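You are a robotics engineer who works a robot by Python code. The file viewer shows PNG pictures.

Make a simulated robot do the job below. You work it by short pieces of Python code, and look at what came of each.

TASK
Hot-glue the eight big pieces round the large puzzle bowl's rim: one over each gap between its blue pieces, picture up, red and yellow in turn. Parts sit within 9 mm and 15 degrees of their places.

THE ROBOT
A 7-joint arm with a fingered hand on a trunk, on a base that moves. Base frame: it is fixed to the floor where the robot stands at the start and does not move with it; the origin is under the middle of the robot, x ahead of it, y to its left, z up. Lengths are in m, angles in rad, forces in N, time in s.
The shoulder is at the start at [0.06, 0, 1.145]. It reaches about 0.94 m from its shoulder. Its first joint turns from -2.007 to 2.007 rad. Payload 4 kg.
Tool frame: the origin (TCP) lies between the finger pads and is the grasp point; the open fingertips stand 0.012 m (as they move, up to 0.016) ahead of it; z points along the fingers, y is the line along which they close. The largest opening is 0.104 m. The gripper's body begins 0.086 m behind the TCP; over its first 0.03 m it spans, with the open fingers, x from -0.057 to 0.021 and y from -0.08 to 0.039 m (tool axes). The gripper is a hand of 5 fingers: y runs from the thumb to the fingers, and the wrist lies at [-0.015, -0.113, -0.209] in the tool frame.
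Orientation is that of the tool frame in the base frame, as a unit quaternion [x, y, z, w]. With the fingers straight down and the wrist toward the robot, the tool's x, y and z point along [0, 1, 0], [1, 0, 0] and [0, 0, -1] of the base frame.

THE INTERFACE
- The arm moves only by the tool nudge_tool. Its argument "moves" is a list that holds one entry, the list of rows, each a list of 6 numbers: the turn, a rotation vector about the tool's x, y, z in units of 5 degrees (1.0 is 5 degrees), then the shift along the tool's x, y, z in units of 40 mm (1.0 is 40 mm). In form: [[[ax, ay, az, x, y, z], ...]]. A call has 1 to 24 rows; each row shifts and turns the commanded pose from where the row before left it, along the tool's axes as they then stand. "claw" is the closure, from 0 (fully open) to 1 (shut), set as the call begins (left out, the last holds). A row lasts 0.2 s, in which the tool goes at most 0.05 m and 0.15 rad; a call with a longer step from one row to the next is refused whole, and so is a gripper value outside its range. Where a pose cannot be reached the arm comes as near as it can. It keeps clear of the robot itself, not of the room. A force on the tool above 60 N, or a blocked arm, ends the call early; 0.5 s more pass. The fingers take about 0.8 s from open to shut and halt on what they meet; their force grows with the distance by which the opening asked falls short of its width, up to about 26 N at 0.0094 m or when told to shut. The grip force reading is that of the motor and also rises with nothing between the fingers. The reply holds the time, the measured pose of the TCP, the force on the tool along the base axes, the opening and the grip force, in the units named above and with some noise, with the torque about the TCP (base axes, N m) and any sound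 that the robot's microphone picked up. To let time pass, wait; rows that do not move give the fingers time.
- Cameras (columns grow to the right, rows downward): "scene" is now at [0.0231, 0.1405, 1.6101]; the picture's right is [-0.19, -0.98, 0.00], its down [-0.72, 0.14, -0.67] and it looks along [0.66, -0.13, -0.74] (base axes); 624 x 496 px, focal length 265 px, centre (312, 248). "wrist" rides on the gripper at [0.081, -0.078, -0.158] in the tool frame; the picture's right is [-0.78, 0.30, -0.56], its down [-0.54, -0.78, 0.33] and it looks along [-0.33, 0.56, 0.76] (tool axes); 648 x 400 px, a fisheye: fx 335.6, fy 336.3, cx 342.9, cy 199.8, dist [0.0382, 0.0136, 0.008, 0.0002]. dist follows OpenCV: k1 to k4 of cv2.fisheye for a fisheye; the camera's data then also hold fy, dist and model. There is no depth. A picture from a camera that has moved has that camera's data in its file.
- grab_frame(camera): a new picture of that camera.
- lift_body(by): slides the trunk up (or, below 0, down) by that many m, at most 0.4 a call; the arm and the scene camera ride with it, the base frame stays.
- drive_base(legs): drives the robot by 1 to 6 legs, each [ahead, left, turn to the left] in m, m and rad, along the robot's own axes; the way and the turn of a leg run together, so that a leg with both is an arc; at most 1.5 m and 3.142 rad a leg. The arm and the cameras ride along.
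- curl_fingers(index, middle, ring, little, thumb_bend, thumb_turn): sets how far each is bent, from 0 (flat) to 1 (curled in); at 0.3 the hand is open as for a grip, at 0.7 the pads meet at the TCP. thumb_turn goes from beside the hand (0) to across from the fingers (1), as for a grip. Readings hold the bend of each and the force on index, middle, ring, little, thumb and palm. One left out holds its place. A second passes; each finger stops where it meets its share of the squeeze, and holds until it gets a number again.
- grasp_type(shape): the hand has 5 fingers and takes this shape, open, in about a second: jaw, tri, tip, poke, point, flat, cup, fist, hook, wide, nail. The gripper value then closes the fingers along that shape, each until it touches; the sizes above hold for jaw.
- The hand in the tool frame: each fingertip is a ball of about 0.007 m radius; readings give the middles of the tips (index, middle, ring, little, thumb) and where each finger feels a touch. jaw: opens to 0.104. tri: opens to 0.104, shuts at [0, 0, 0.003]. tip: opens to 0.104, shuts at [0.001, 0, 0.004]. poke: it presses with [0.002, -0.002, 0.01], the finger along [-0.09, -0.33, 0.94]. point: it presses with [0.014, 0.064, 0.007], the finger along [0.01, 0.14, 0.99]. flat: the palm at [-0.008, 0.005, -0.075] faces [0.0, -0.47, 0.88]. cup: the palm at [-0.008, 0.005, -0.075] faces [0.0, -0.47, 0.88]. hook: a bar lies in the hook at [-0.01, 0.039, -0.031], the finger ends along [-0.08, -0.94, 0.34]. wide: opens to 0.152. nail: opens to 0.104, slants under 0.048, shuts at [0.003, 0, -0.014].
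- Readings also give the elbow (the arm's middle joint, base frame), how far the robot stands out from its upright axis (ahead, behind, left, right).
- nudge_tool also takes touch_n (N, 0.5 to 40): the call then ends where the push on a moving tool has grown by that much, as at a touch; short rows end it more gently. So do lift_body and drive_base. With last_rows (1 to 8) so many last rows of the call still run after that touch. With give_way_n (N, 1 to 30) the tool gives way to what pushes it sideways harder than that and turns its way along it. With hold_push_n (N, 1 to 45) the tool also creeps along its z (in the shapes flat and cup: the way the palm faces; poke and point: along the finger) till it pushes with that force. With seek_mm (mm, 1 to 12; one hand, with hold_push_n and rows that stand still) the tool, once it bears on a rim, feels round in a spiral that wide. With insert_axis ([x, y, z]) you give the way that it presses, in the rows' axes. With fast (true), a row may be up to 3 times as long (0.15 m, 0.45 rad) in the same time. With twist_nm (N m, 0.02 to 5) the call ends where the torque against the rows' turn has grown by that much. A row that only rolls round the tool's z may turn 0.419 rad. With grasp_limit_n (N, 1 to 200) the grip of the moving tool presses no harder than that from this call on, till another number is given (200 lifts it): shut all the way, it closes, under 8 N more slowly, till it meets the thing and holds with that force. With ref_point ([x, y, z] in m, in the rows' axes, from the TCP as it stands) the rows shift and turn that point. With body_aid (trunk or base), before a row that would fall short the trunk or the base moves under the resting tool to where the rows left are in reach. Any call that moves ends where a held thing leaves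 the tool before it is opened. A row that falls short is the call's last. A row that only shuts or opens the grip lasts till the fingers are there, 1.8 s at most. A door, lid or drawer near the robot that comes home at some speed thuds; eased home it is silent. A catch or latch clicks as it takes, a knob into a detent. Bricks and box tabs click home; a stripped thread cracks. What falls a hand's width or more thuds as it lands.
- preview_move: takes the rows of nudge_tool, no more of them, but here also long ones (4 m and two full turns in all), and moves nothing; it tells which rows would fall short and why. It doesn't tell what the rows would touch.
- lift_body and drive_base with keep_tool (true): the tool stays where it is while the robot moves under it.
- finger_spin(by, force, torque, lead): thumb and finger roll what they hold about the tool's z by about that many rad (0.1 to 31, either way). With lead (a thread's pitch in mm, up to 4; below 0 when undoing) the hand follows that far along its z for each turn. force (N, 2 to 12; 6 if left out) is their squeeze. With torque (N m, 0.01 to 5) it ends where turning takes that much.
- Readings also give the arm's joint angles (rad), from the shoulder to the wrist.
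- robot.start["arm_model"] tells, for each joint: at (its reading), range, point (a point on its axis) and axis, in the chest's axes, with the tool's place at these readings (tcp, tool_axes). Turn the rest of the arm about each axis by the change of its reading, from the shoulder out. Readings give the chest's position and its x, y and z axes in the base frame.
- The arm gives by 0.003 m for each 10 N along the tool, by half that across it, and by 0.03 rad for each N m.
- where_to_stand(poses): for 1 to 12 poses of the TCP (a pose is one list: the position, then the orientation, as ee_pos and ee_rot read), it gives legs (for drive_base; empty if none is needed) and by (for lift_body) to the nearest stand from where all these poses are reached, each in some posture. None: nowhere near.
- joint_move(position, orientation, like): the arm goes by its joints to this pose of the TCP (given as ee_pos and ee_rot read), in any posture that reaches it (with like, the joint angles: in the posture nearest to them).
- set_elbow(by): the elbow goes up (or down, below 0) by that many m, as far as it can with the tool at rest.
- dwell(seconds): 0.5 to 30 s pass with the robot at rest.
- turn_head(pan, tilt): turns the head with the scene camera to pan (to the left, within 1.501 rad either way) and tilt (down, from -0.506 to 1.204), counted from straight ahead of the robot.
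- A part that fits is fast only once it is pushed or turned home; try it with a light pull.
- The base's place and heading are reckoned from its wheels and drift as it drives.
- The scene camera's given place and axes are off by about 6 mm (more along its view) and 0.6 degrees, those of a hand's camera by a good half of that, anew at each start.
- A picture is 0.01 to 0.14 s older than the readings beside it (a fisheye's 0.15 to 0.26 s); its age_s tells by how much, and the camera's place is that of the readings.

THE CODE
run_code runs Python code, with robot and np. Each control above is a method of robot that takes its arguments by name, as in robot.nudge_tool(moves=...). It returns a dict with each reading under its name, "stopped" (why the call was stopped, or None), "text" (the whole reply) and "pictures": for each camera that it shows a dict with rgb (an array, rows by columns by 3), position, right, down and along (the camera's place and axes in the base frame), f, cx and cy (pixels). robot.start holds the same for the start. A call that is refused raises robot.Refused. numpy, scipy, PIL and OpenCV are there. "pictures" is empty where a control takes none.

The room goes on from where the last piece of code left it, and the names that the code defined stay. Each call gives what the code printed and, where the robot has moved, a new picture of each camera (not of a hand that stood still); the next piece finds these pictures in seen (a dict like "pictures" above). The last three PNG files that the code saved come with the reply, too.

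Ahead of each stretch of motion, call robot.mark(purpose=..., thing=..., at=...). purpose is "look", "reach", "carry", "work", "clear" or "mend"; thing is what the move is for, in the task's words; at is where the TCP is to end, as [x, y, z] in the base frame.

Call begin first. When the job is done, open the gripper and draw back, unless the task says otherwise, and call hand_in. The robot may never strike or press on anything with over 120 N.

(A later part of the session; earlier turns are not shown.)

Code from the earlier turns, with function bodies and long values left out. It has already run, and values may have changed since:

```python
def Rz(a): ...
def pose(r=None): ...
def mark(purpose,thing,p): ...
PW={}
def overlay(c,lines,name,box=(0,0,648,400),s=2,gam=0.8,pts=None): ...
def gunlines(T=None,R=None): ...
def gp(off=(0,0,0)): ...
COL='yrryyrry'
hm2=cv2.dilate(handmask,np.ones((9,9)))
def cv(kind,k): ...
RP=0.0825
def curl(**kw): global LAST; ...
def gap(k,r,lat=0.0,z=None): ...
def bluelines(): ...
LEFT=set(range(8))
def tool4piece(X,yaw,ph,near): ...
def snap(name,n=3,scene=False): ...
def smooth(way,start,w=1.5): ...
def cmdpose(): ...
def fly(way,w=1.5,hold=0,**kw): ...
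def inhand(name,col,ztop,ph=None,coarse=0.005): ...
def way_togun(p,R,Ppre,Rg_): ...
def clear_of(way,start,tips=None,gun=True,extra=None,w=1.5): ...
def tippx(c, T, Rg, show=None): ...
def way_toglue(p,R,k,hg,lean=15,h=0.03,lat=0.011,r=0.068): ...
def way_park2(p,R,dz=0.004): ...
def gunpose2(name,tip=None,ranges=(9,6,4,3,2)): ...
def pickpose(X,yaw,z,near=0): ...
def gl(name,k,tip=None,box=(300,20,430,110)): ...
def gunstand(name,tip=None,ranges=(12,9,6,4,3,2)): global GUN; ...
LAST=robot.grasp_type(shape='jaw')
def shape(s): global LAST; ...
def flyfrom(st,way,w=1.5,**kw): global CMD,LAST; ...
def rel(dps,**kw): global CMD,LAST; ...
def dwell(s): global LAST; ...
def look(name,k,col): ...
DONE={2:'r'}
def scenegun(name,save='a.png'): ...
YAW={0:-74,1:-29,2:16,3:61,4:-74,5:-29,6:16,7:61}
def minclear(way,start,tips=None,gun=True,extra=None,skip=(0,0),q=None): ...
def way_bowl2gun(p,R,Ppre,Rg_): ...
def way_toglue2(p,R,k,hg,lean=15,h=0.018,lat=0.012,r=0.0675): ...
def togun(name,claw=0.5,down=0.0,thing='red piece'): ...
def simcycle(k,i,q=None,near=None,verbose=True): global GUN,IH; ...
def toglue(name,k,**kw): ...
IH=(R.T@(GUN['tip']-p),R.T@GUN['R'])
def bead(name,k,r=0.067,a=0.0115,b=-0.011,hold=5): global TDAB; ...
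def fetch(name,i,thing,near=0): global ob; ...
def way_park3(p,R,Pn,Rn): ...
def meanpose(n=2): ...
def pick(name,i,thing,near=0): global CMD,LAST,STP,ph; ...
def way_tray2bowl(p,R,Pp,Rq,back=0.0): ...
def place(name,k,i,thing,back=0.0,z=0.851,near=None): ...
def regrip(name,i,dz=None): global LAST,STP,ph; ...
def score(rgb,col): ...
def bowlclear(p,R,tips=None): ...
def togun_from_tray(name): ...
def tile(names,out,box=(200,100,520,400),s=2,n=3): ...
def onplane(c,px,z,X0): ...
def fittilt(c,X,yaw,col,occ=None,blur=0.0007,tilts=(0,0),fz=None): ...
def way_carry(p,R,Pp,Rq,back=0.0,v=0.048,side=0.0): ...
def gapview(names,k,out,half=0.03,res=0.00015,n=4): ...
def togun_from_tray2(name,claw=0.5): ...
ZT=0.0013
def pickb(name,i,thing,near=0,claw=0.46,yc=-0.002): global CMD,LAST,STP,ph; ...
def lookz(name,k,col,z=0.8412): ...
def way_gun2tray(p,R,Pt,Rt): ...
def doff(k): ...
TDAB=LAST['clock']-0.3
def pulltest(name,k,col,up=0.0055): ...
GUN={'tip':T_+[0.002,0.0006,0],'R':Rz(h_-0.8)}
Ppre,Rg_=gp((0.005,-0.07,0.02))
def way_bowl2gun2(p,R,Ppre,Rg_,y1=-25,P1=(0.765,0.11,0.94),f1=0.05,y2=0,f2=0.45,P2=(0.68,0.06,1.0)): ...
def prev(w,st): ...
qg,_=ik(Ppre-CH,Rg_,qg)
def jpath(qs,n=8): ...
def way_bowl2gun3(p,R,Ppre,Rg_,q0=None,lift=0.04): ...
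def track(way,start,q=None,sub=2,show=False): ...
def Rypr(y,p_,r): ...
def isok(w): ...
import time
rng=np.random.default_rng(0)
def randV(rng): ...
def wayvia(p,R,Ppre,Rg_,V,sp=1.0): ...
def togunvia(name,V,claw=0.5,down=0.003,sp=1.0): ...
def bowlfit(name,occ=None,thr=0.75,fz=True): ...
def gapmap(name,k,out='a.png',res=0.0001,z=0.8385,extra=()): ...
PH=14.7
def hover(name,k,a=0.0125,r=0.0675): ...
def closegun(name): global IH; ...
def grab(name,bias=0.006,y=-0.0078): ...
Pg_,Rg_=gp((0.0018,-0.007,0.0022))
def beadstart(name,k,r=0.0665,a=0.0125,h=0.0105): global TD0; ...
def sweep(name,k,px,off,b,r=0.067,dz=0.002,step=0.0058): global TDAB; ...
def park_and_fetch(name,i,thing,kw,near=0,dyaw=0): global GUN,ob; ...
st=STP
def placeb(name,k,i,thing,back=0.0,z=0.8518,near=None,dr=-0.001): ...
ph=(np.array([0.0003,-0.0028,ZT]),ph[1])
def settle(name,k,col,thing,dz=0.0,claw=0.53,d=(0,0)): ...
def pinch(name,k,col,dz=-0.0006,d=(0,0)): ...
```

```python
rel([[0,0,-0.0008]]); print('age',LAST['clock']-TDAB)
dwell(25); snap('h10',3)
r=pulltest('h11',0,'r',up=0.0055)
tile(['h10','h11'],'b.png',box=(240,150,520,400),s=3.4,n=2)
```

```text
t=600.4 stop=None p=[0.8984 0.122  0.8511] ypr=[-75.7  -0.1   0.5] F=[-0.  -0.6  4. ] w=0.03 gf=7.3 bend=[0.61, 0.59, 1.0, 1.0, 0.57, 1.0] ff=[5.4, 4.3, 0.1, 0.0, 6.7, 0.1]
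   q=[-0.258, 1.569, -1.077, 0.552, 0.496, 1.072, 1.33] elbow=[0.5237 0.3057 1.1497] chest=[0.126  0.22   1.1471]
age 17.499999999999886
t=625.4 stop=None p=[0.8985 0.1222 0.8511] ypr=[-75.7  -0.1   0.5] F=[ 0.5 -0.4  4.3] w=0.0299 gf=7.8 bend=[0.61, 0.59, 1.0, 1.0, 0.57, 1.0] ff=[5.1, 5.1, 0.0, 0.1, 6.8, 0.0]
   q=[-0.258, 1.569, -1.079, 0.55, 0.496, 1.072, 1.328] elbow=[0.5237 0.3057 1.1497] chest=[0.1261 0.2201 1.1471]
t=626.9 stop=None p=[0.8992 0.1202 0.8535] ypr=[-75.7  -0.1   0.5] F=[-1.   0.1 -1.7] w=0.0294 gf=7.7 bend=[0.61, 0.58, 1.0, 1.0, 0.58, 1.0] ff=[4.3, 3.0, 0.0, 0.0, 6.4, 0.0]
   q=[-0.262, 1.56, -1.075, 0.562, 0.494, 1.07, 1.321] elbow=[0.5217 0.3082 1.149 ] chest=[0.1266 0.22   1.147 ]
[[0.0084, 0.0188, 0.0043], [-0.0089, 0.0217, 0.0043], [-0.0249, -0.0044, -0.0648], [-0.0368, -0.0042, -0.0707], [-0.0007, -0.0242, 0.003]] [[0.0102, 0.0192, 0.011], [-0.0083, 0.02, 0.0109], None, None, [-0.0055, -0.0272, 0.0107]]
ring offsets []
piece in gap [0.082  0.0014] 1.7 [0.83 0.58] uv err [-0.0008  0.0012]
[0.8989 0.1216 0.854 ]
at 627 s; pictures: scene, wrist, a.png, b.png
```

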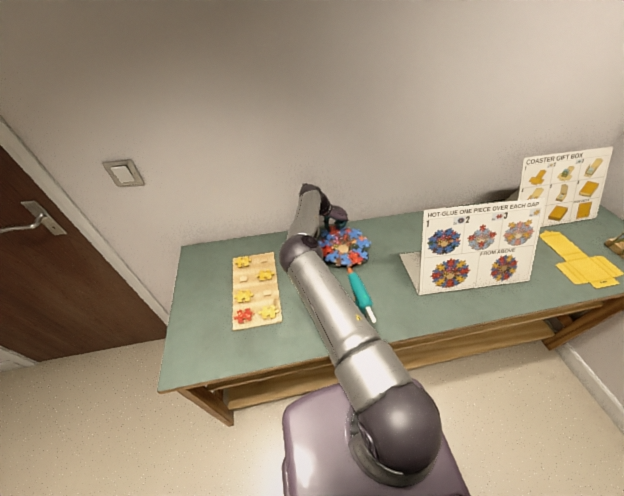

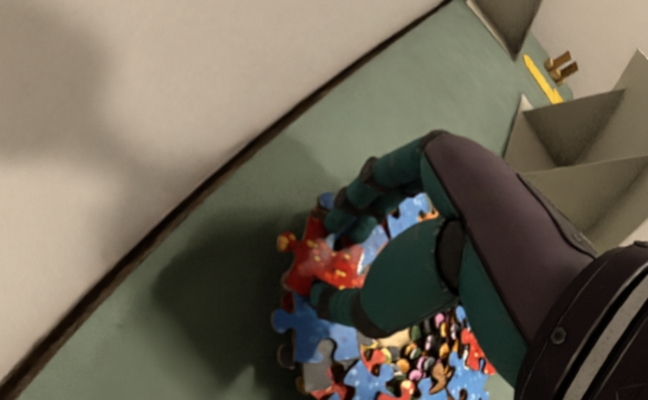

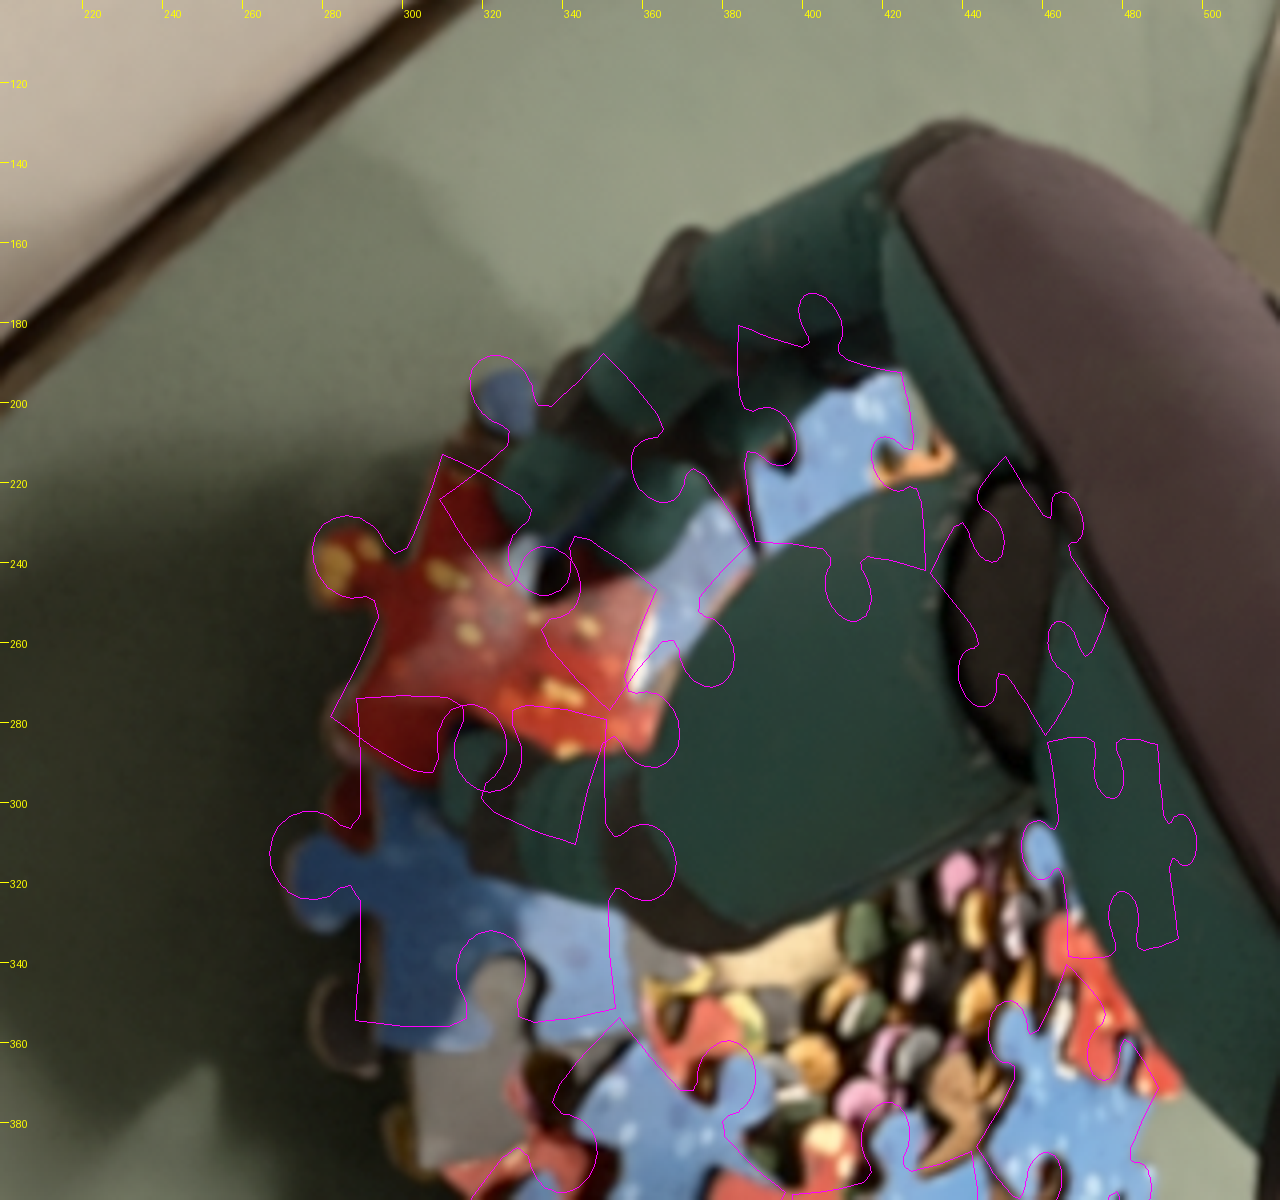

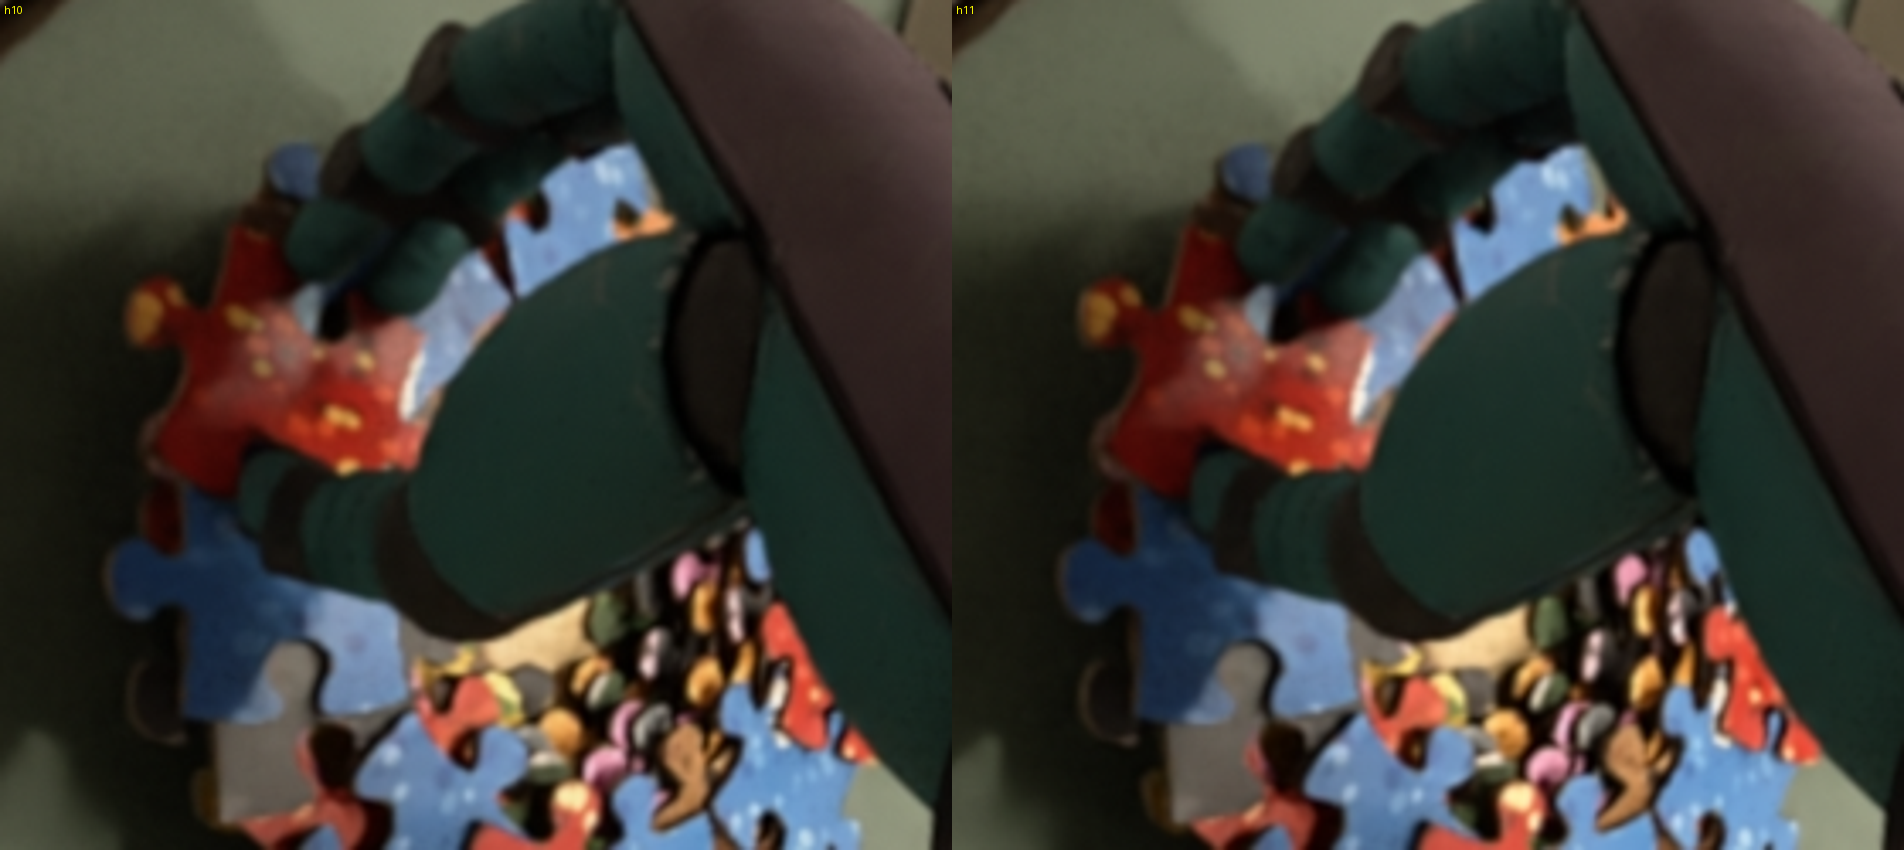

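```python
DONE[0]='r'
def updgun(name):
    global GUN
    T_,h_=scenegun(name,save=None); GUN={'tip':T_+[0.003,0.001,0],'R':Rz(h_-0.9)}
updgun('h5b')
def searchV(box1,box2,T=40,down=0.002,top=12,seed=0):
    global Ppre,Rg_,st
    Ppre,Rg_=gp((0.003,-0.07,0.02)); st=cmdpose(); p0,R0=st[0]-[0,0,down],st[1]
    rng=np.random.default_rng(seed); res=[]; t0=time.time()
    while time.time()-t0<T:
        V=[tuple(rng.uniform(a,b) for a,b in bx) for bx in (box1,box2) if bx]; w=wayvia(p0,R0,Ppre,Rg_,V); Q,e=track(w,st,sub=1)
        res.append((np.abs(Q[-1]-qg).max(),len(Q)-1,np.abs(np.diff(Q,axis=0)).max()/0.2,e,V,Q[-1]))
    good=[r_ for r_ in res if r_[0]<0.45 and r_[3]<0.002]; print(len(res),'tried',len(good),'good')
    for r_ in sorted(good,key=lambda r_:r_[1]+r_[2])[:top]: print(round(r_[0],2),r_[1],round(r_[2],1),[np.round(v,2).tolist() for v in r_[4]],r_[5].round(1))
def testV(V,down=0.002,n=6,sp=1.0):
    global Ppre,Rg_,st
    Ppre,Rg_=gp((0.003,-0.07,0.02)); st=cmdpose(); p0,R0=st[0]-[0,0,down],st[1]; out=[]
    for t in range(n):
        V2=[tuple(np.array(v)+(t>0)*rng.normal(size=6)*[0.008,0.008,0.008,3,2.5,3]) for v in V]
        Q,e=track(wayvia(p0,R0,Ppre,Rg_,V2,sp),st,sub=2); out.append((round(Q[-1][2],1),round(Q[-1][5],1),round(np.abs(np.diff(Q,axis=0)).max()/0.2,1)))
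    w=wayvia(p0,R0,Ppre,Rg_,V,sp); print(V,np.array(out).tolist(),isok(w)); minclear(w,st,skip=(4,0))
searchV([(0.77,0.86),(0.08,0.2),(0.9,0.98),(-55,10),(-15,15),(-20,20)],[(0.67,0.75),(0.03,0.09),(0.97,1.02),(-15,25),(-12,12),(15,50)])
```

```text
scene gun tip [0.6345 0.1462 0.9395] h 5.3 handle [0.5105 0.1347] score 233.8
588 tried 407 good
0.12 21 1.8 [[0.83, 0.17, 0.93, -51.26, 5.71, 18.49], [0.72, 0.04, 1.0, -10.13, 5.23, 38.55]] [ 1.4  1.4  0.6  1.6  0.6  1.3 -1.3]
0.28 21 1.8 [[0.84, 0.12, 0.97, -35.09, 5.67, 16.28], [0.7, 0.08, 1.0, -10.83, -2.11, 43.06]] [ 1.3  1.4  0.4  1.6  0.8  1.3 -1.4]
0.11 21 2.2 [[0.8, 0.17, 0.92, -50.21, 5.5, 11.97], [0.72, 0.05, 1.0, -14.14, 1.5, 44.99]] [ 1.6  1.5  0.8  1.6  0.4  1.2 -1.2]
0.34 22 1.4 [[0.85, 0.09, 0.95, -27.16, 2.86, 13.96], [0.69, 0.04, 0.99, 2.94, 4.91, 43.3]] [ 1.3  1.3  0.3  1.6  0.8  1.4 -1.5]
0.26 22 1.4 [[0.78, 0.12, 0.93, -30.39, 8.14, 15.79], [0.7, 0.04, 1.02, -9.26, 2.6, 33.12]] [ 1.3  1.4  0.4  1.6  0.8  1.3 -1.4]
0.32 22 1.4 [[0.78, 0.09, 0.91, -43.67, 7.52, 6.61], [0.73, 0.08, 0.97, -5.11, 10.29, 33.74]] [ 1.3  1.3  0.4  1.6  0.8  1.4 -1.4]
0.39 22 1.5 [[0.83, 0.13, 0.9, -35.57, 12.54, 16.47], [0.72, 0.05, 1.0, -13.83, 5.08, 33.73]] [ 1.2  1.3  0.3  1.6  0.9  1.4 -1.5]
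0.22 22 1.5 [[0.79, 0.14, 0.91, -34.26, 9.4, 15.34], [0.75, 0.05, 0.98, -13.56, 2.93, 26.6]] [ 1.4  1.4  0.5  1.6  0.7  1.3 -1.4]
0.18 22 1.6 [[0.84, 0.11, 0.94, -42.74, 1.29, 18.15], [0.69, 0.04, 1.01, 0.6, 8.9, 41.66]] [ 1.4  1.4  0.5  1.6  0.7  1.3 -1.4]
0.06 22 1.8 [[0.81, 0.1, 0.98, -29.64, -0.01, 14.94], [0.73, 0.06, 1.01, -5.06, -7.64, 37.82]] [ 1.5  1.4  0.6  1.6  0.6  1.2 -1.3]
0.41 22 1.8 [[0.84, 0.1, 0.96, -31.88, 12.45, 10.06], [0.69, 0.09, 0.97, -7.61, -6.19, 40.62]] [ 1.2  1.3  0.3  1.6  0.9  1.4 -1.5]
0.02 22 1.8 [[0.85, 0.13, 0.94, -54.4, -1.28, 0.36], [0.71, 0.09, 0.97, -2.58, -1.78, 43.95]] [ 1.5  1.5  0.7  1.6  0.5  1.2 -1.2]
at 627 s; pictures: none, as the robot has not moved
```

```python
V0=[(0.82,0.12,0.94,-38,5,14),(0.71,0.05,1.0,-5,3,40)]
testV(V0)
```

```text
[(0.82, 0.12, 0.94, -38, 5, 14), (0.71, 0.05, 1.0, -5, 3, 40)] [[0.5, 1.3, 1.6], [0.4, 1.4, 1.6], [0.5, 1.3, 1.6], [0.4, 1.3, 1.5], [0.4, 1.3, 1.5], [0.4, 1.4, 1.6]] True
   rows 21 {'table': (57, 20), 'wall': (27, 4), 'card': (42, 14), 'bowl': (26, 4), 'gun': (39, 20)} ik 0.0002 dq [1.5 0.7 1.6 1.1 0.3 1.  1.5] q [ 1.35  1.37  0.47  1.55  0.73  1.31 -1.39]
at 627 s; pictures: scene, wrist
```

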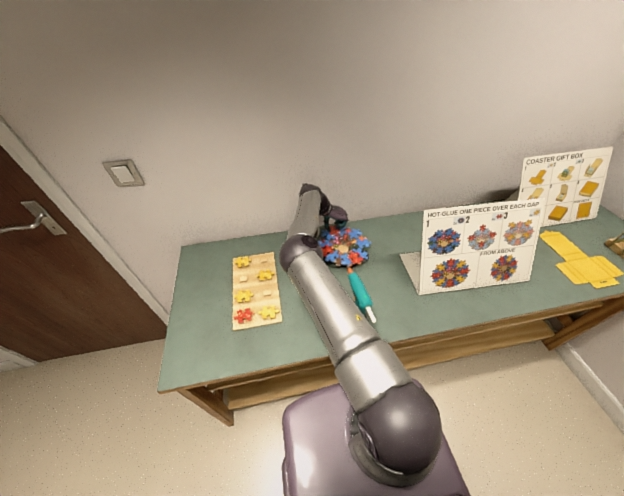

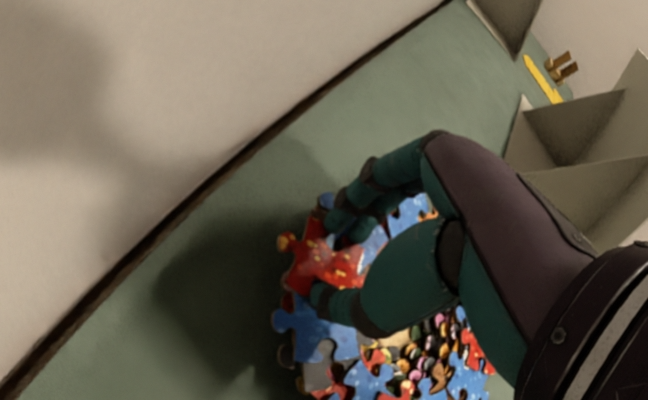

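```python
def togunvia(name,V,claw=0.5,down=0.002,sp=1.0):
    Ppre,Rg_=gp((0.003,-0.07,0.02)); st=cmdpose()
    w=wayvia(st[0]-[0,0,down],st[1],Ppre,Rg_,V,sp); minclear(w,st,skip=(4,0))
    if len(smooth(w,st,1.5))>24: print('too long'); return False
    mark('reach','glue gun',Ppre)
    fly(w,claw=claw,grasp_limit_n=200)
    if LAST['stopped']: return False
    shape('jaw'); snap(name,3,scene=True); gunstand(name)
    overlay(cv('W',name),gunlines()+bluelines(),'a.png'); return True
print(togunvia('i0',V0)); bowlfit('i0',hm2)
q=simcycle(6,6)
```

```text
rows 21 {'table': (57, 20), 'wall': (27, 4), 'card': (42, 14), 'bowl': (26, 4), 'gun': (39, 20)} ik 0.0002 dq [1.5 0.7 1.6 1.1 0.3 1.  1.5] q [ 1.35  1.37  0.47  1.55  0.73  1.31 -1.39]
t=633.0 stop=None p=[0.5209 0.0664 0.8913] ypr=[  7.1 -10.8  75.1] F=[-0.3 -0.3  0.1] w=0.052 gf=0.1 bend=[0.5, 0.5, 0.95, 0.96, 0.5, 1.0] ff=[0.0, 0.0, 0.0, 0.1, 0.0, 0.1]
   q=[1.307, 1.361, 0.412, 1.538, 0.784, 1.349, -1.414] elbow=[ 0.2718 -0.1119  1.2218] chest=[0.1245 0.2176 1.1479]
   err mm [ 0.9 -2.3  1.8] deg [ 0.36 -0.1  -0.12]
   rows 21  took 6.1
t=633.9 stop=None p=[0.5209 0.0666 0.8913] ypr=[  7.1 -10.8  75.1] F=[-0.4 -0.6  0.5] w=0.1035 gf=0.1 bend=[0.31, 0.3, 0.36, 0.41, 0.3, 0.97] ff=[0.1, 0.0, 0.0, 0.1, 0.0, 0.0]
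   q=[1.307, 1.361, 0.412, 1.538, 0.784, 1.349, -1.414] elbow=[ 0.2718 -0.1119  1.2218] chest=[0.1245 0.2176 1.1479]
track [0.6368 0.1486 0.9408] [ 4.7 -0.   0. ] n 103 / 104 med 0.26 inl 0.96
True
i0 n 2 bowl dx,dy,dphi,dz [ 0.91 -1.67  0.66  0.04] rms 0.06
   rows 21 {'table': (26, 3), 'card': (60, 18), 'bowl': (36, 18)} ik 0.0002 dq [0.2 0.2 0.1 0.1 0.6 0.4 0.5] q [ 1.    1.19  0.75  1.76  2.26  0.49 -0.49]
   rows 11 {'table': (21, 8), 'bowl': (33, 2)} ik 0.0001 dq [0.3 0.2 0.3 0.3 1.2 0.7 1. ] q [ 1.29  1.37  0.39  1.77  0.89  1.18 -1.62]
   rows 15 {'tray': (61, 12), 'gun': (43, 8)} ik 0.0002 dq [1.2 1.  0.7 0.8 0.4 1.6 0.4] q [-0.12  1.02  0.73  1.92  1.11 -0.86 -0.99]
   rows 13 {'table': (41, 12), 'tray': (35, 2), 'card': (42, 10), 'bowl': (-4, 12)} ik 0.0002 dq [0.8 0.5 1.3 1.  0.4 1.4 0.7] q [ 0.36  1.19 -0.09  1.03  0.93  0.56 -1.35]
   elbow [0.49 0.1  1.27]
   rows 17 {'table': (57, 16), 'card': (32, 7), 'bowl': (27, 4), 'gun': (41, 16)} ik 0.0002 dq [0.5 0.4 0.3 0.5 0.2 0.6 0.2] q [ 1.05  1.29  0.09  1.55  1.07  1.54 -1.57]
   elbow [ 0.35 -0.08  1.24]
at 634 s; pictures: scene, wrist, a.png
```

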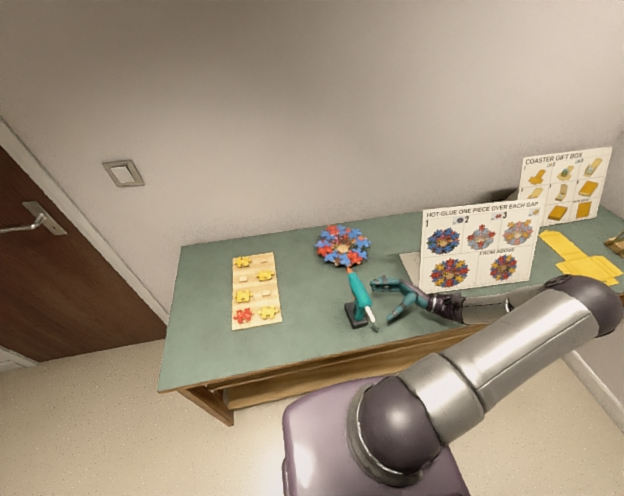

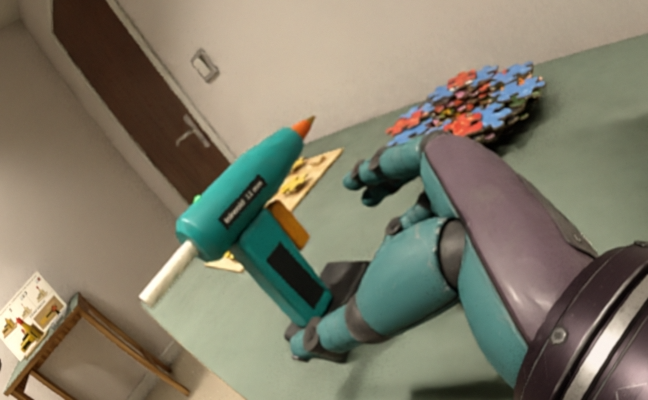

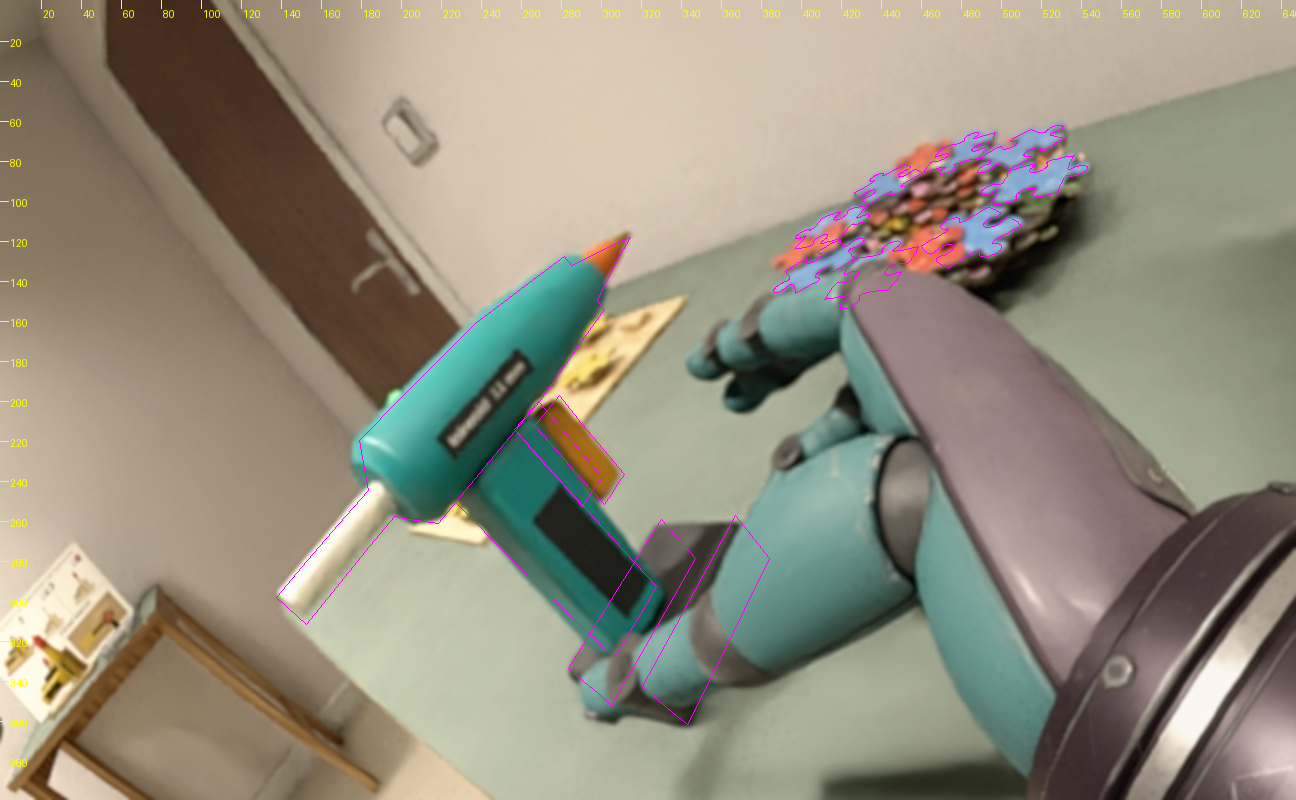

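```python
def closegun(name):
    global IH
    rel([[0,0,0.0001],[0,0,-0.0001]]*3,claw=1,grasp_limit_n=8); print(LAST['fingertips'],LAST.get('touch'))
    snap(name,3); p,R=pose(); IH=(R.T@(GUN['tip']-p),R.T@GUN['R']); T,Rg=gunpose2(name)
    Fg=((np.array(LAST['fingertips'])-IH[0])@IH[1]); print('fingers on gun',Fg.round(4)[[0,1,4]].tolist())
    f=LAST['finger forces']; t=LAST.get('touch') or [None]*5
    return abs(Fg[0,1])<0.0045 and -0.059<Fg[0,2]<-0.045 and Fg[1,0]<-0.097 and f[0]>2.3 and 0.8<f[1]<f[0]+0.8 and f[4]>4.3 and t[0] is not None and t[0][2]>0.0015
ok=grab('i1',bias=0.003,y=-0.0068); print(ok)
if ok: hover('i2',6,a=-0.012,r=0.067)
```

```text
t=635.5 stop=None p=[0.5166 0.1335 0.8714] ypr=[  7.7 -10.5  74.8] F=[-1.1  0.4  0.6] w=0.1035 gf=0.1 bend=[0.31, 0.3, 0.3, 0.33, 0.33, 0.97] ff=[0.0, 0.0, 0.1, 0.0, 0.0, 0.1]
   q=[1.279, 1.386, 0.428, 1.691, 0.824, 1.203, -1.539] elbow=[ 0.2819 -0.1098  1.2086] chest=[0.125  0.2166 1.1471]
   err mm [ 2.1  1.  -1.1] deg [0.04 0.16 0.08]
   rows 6  took 1.6
   offset [ 0.0051 -0.006   0.0019]
t=639.1 stop=None p=[0.5136 0.1318 0.873 ] ypr=[  7.7 -10.4  74.7] F=[-0.4 -0.1 -0.8] w=0.043 gf=7.8 bend=[0.42, 0.61, 0.55, 0.55, 0.56, 1.0] ff=[2.8, 3.8, 0.0, 0.1, 6.2, 0.0]
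   q=[1.283, 1.382, 0.426, 1.695, 0.824, 1.203, -1.539] elbow=[ 0.2801 -0.1096  1.2078] chest=[0.1251 0.2167 1.1471]
[[0.0064, 0.044, 0.004], [-0.0113, 0.0193, 0.004], [-0.0269, 0.0271, 0.0001], [-0.042, 0.0285, -0.012], [0.0003, -0.0252, 0.003]] [[0.0076, 0.0389, 0.0034], [-0.0104, 0.0138, 0.0041], None, None, [-0.0019, -0.0183, 0.0037]]
track [0.636  0.1477 0.9409] [ 4.9 -0.1  0.4] n 98 / 104 med 0.26 inl 0.97
   tip px [359.   66.8]
fingers on gun [[-0.0808, 0.0024, -0.0549], [-0.1017, -0.0035, -0.0761], [-0.1476, -0.0038, -0.0728]]
False
at 639 s; pictures: scene, wrist
```

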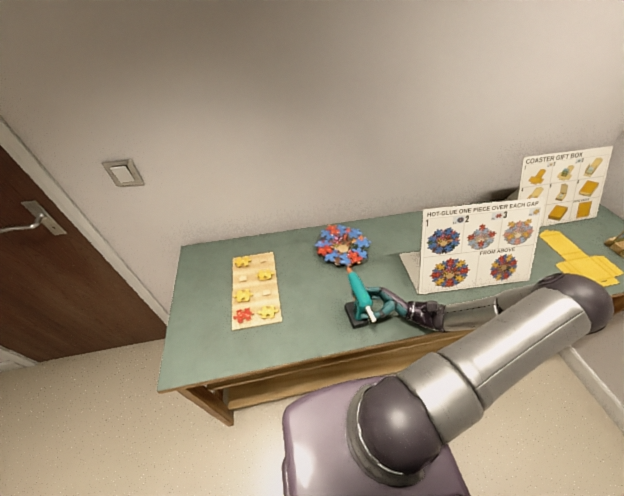

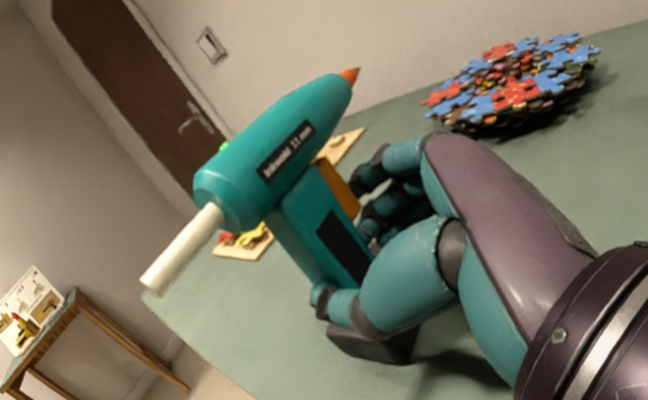

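```python
x=hover('i2',6,a=0.011,r=0.067)
```

```text
rows 20 {'table': (30, 3), 'card': (67, 17), 'bowl': (37, 17)} ik 0.0002 dq [0.2 0.2 0.1 0.1 0.6 0.4 0.5] q [ 1.01  1.15  0.73  1.8   2.23  0.5  -0.46]
t=643.7 stop=None p=[0.79   0.1011 0.9724] ypr=[-20.4  69.6 135.7] F=[-0.5 -0.4 -2.4] w=0.0417 gf=14.3 bend=[0.42, 0.6, 0.55, 0.55, 0.57, 1.0] ff=[5.2, 8.8, 0.0, 0.1, 10.6, 0.0]
   q=[1.0, 1.148, 0.716, 1.796, 2.215, 0.508, -0.443] elbow=[ 0.3543 -0.0488  1.2911] chest=[0.1271 0.2188 1.1489]
   err mm [ 1.2 -0.7 -2. ] deg [ 0.12  0.22 -0.09]
   rows 20  took 4.6
[[0.0059, 0.043, 0.0043], [-0.0109, 0.0202, 0.0038], [-0.0269, 0.0271, 0.0001], [-0.042, 0.0285, -0.012], [0.0007, -0.023, 0.0012]] [[0.0073, 0.0386, 0.0035], [-0.0089, 0.0168, 0.0042], None, None, [-0.001, -0.0172, 0.0026]]
track [0.8429 0.0365 0.8607] [-4.4 75.7 70.9] n 89 / 104 med 0.25 inl 1.0
   tip px [348.2  63.8]
tip in gap [0.0706 0.0064 0.0224]
fingers on gun [[-0.0833, 0.0007, -0.0567], [-0.1037, -0.004, -0.0758], [-0.148, -0.0072, -0.0692]]
ring offsets [[6.0, -3.6, -1.0, -1.1, 0.9], [7.0, -3.6, -1.1, -0.3, 0.9]]
i2 n 2 bowl dx,dy,dphi,dz [-3.1  -0.92 -0.38 -0.08] rms 0.22
at 644 s; pictures: scene, wrist, a.png, b.png
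```

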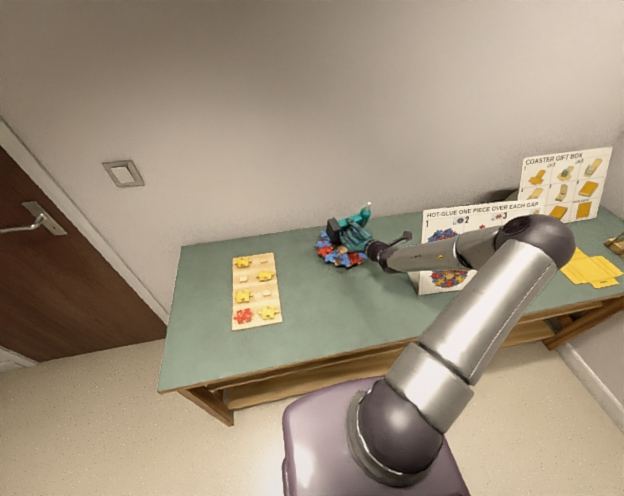

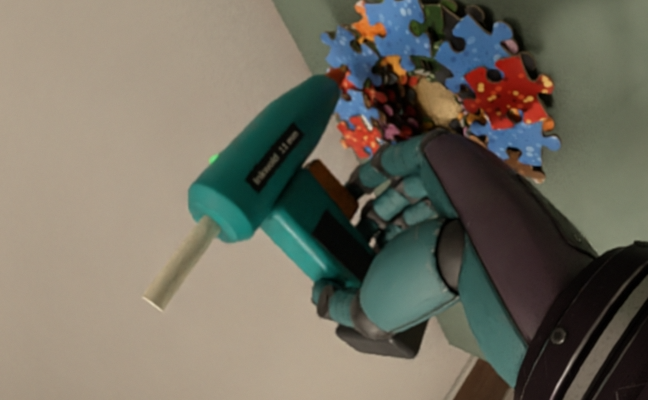

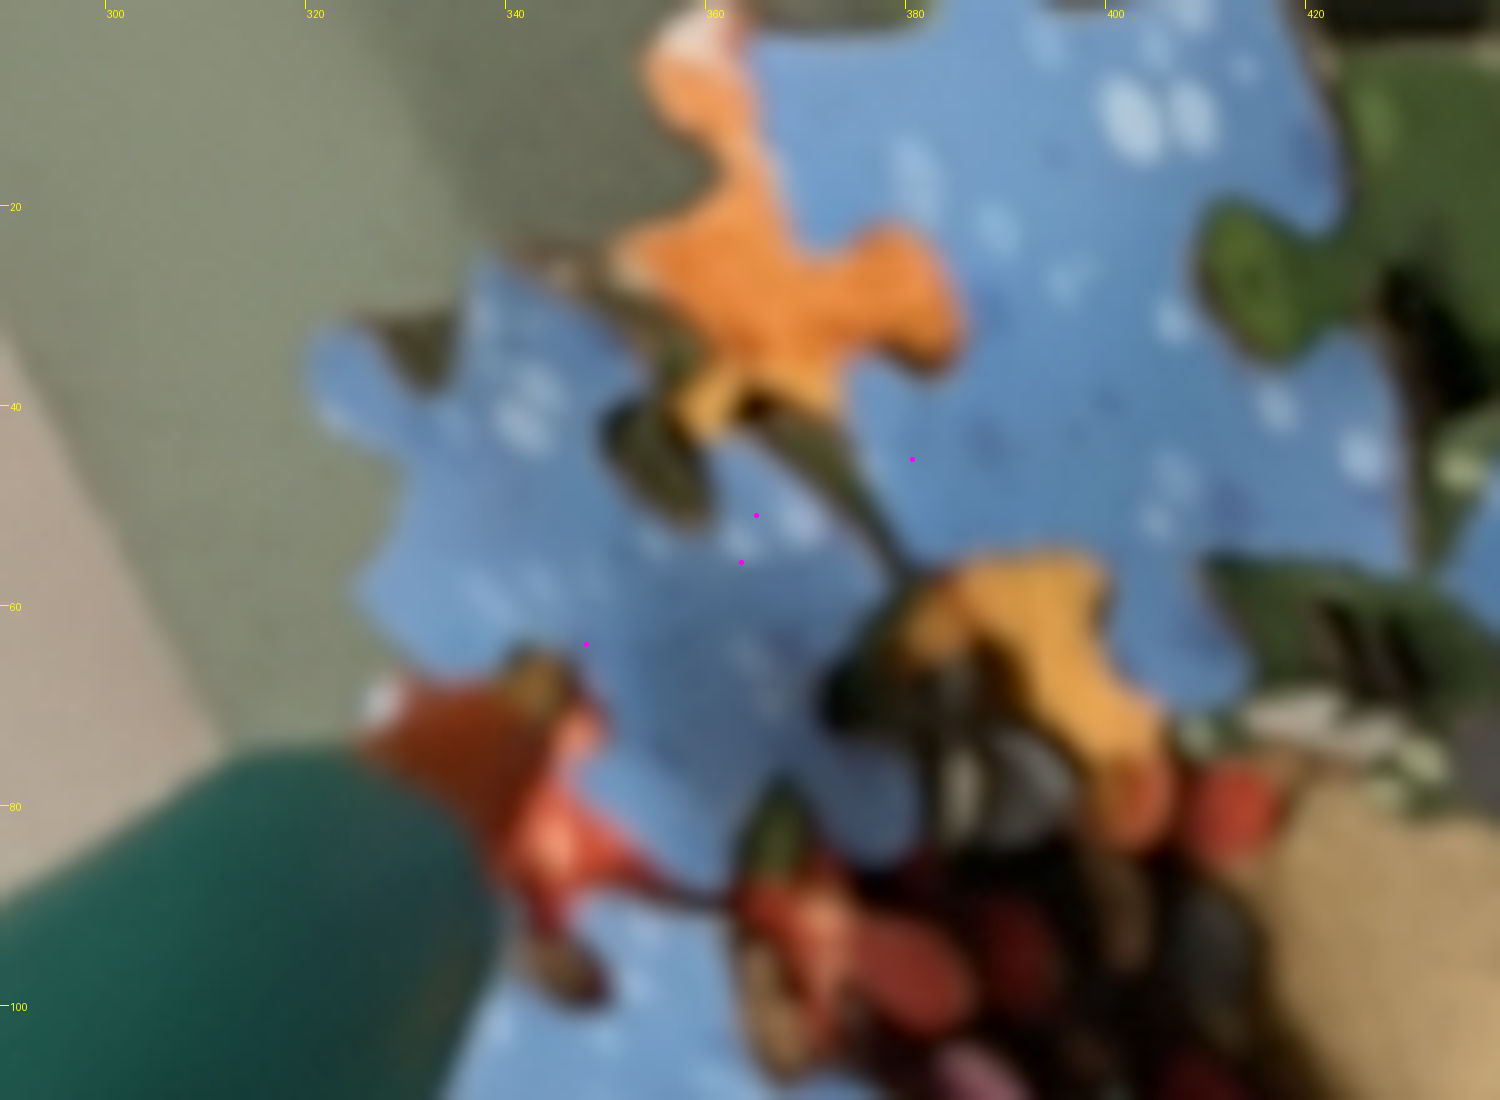

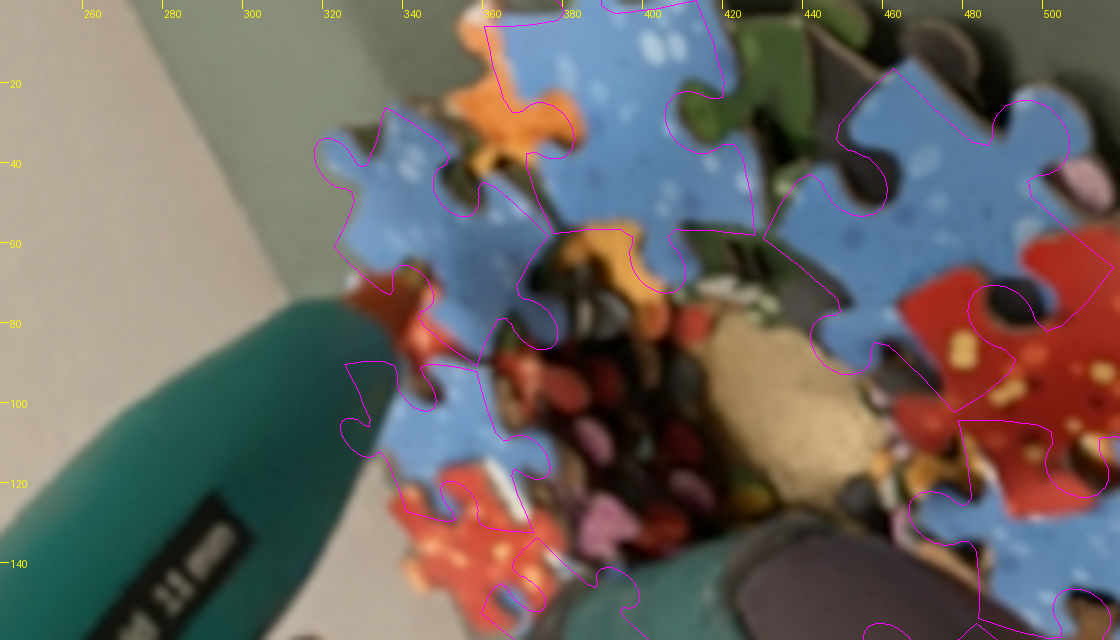

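```python
DOFF=np.array([0.0048,0.0015,0])
T,Rg=beadstart('i3',6,r=0.0665,a=0.010,h=0.0115)
```

```text
t=645.0 stop=None p=[0.786  0.1074 0.9646] ypr=[-20.3  69.6 135.7] F=[-0.7 -0.5 -2.9] w=0.0376 gf=25.9 bend=[0.44, 0.59, 0.56, 0.56, 0.59, 1.0] ff=[10.8, 13.3, 0.1, 0.0, 20.7, 0.0]
   q=[0.99, 1.168, 0.71, 1.806, 2.248, 0.525, -0.487] elbow=[ 0.3623 -0.0489  1.2844] chest=[0.127  0.2182 1.1483]
   err mm [-0.9  0.5  0.1] deg [-0.03 -0.01  0.12]
[[0.0043, 0.041, 0.0039], [-0.0122, 0.0213, 0.005], [-0.0267, 0.0262, -0.0002], [-0.0425, 0.028, -0.0122], [0.0009, -0.0208, 0.0012]] [[0.0057, 0.0376, 0.0047], [-0.0111, 0.0179, 0.0055], None, None, [0.0, -0.0159, 0.0023]]
track [0.8399 0.0464 0.845 ] [ 5.  76.4 81.3] n 89 / 104 med 0.25 inl 0.96
   tip px [355.4  65.2]
tip in gap [0.0603 0.006  0.0068]
fingers on gun [[-0.0875, -0.0001, -0.0576], [-0.1041, -0.0034, -0.0769], [-0.1477, -0.0073, -0.0703]]
i3 n 1 bowl dx,dy,dphi,dz [-0.2  -2.06 -0.51  0.  ] rms 0.0
dab would land [0.0618 0.0108]
at 645 s; pictures: scene, wrist, a.png
```

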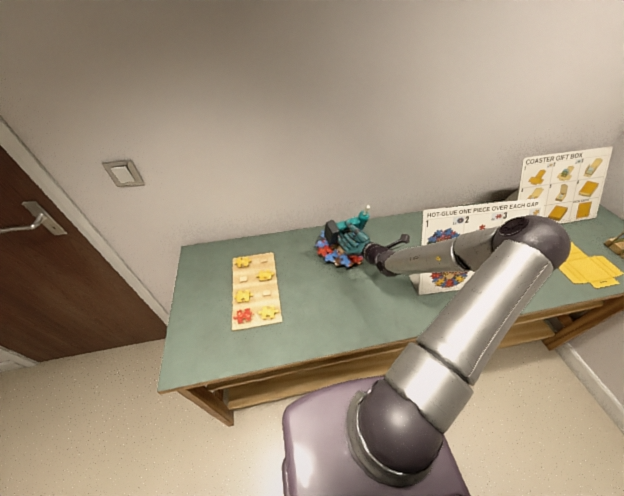

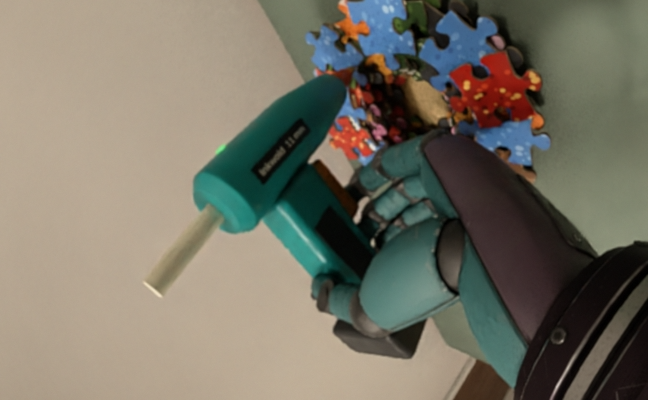

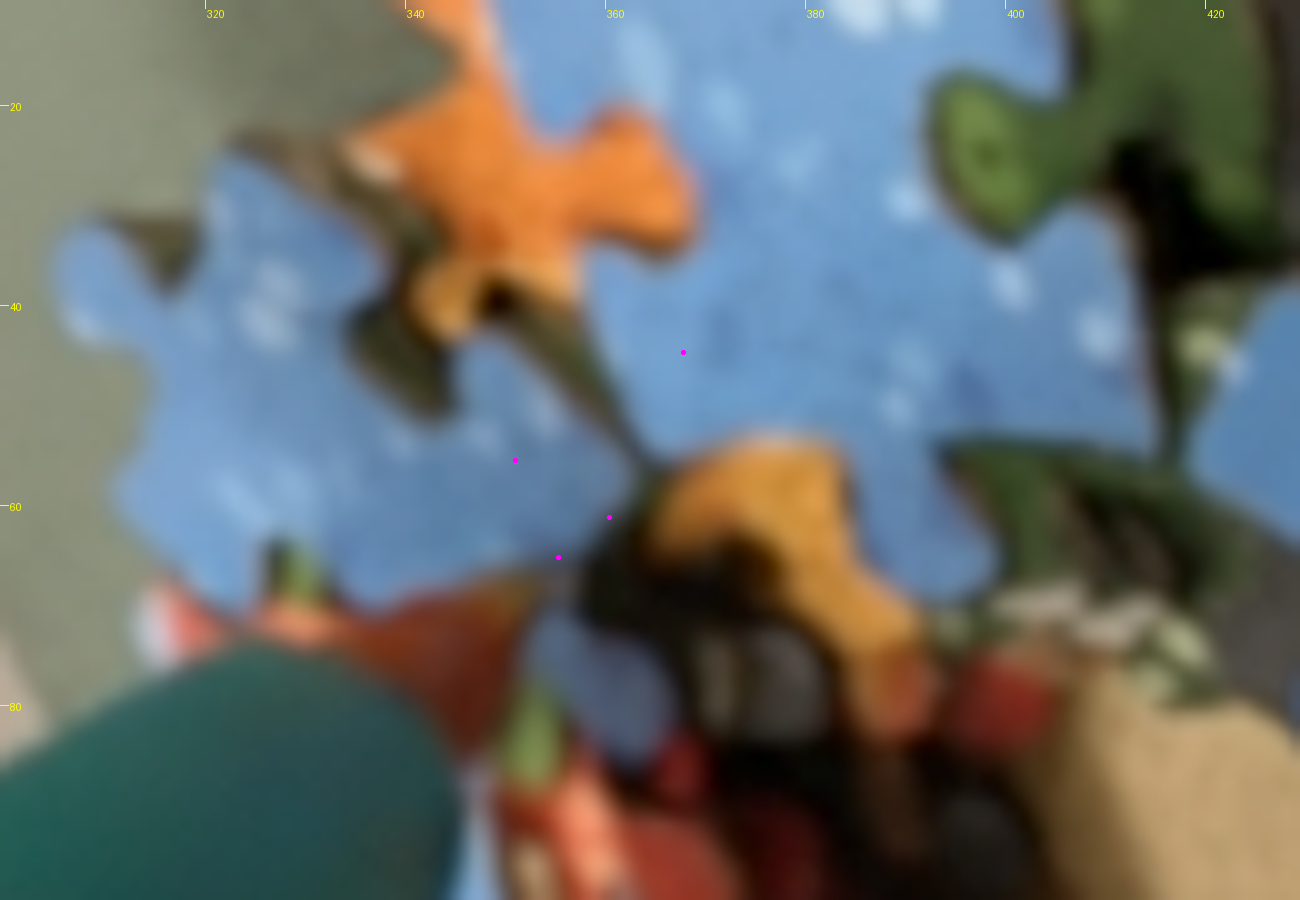

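```python
d=Rz(PH+45*6)@[0.0055,0,0]+[0,0,0.002]
rel([d])
curl(middle=LAST['bend'][1]-0.021); TD0=LAST['clock']
T,Rg=gl('i4',6,box=(300,10,430,100)); x=bowlfit('i4',hm2)
```

```text
t=645.8 stop=None p=[0.7903 0.103  0.9663] ypr=[-20.6  69.5 135.5] F=[-0.2 -0.1 -2.6] w=0.0372 gf=26.2 bend=[0.44, 0.59, 0.56, 0.56, 0.59, 1.0] ff=[10.5, 13.8, 0.0, 0.0, 20.9, 0.0]
   q=[1.0, 1.169, 0.717, 1.794, 2.222, 0.511, -0.468] elbow=[ 0.3578 -0.0549  1.2849] chest=[0.127  0.2182 1.1483]
t=646.7 stop=None p=[0.7902 0.1025 0.9658] ypr=[-20.3  69.6 135.7] F=[-0.4 -0.3 -3.6] w=0.0446 gf=16.3 bend=[0.41, 0.52, 0.55, 0.56, 0.61, 1.0] ff=[14.6, 1.0, 2.3, 0.5, 14.1, 0.0]
   q=[1.0, 1.171, 0.716, 1.792, 2.22, 0.511, -0.466] elbow=[ 0.3562 -0.0516  1.2861] chest=[0.127  0.2182 1.1483]
   tips [[0.0056, 0.0456, 0.0039], [-0.0119, 0.0313, 0.0037], [-0.0267, 0.0284, 0.0002], [-0.0425, 0.028, -0.0122], [-0.0016, -0.015, 0.0011]] touch [[0.0071, 0.0417, 0.0044], [-0.0114, 0.0249, 0.0049], [-0.0255, 0.0222, 0.0002], [-0.0476, 0.0281, -0.0141], [-0.003, -0.0083, 0.0015]]
[[0.0056, 0.0456, 0.0039], [-0.0119, 0.0313, 0.0037], [-0.0267, 0.0284, 0.0002], [-0.0425, 0.028, -0.0122], [-0.0016, -0.015, 0.0011]] [[0.0071, 0.0417, 0.0044], [-0.0114, 0.0249, 0.0049], [-0.0255, 0.0222, 0.0002], [-0.0476, 0.0281, -0.0141], [-0.003, -0.0083, 0.0015]]
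track [0.8491 0.0316 0.849 ] [-11.6  72.   63.9] n 88 / 104 med 0.27 inl 0.99
   tip px [342.2  56.8]
tip in gap [0.0769 0.0111 0.0108]
fingers on gun [[-0.0887, 0.0006, -0.0576], [-0.1018, -0.0028, -0.0757], [-0.1487, -0.0042, -0.0681]]
i4 n 1 bowl dx,dy,dphi,dz [-0.21 -2.05 -0.32 -0.  ] rms 0.0
at 647 s; pictures: scene, wrist, a.png
```

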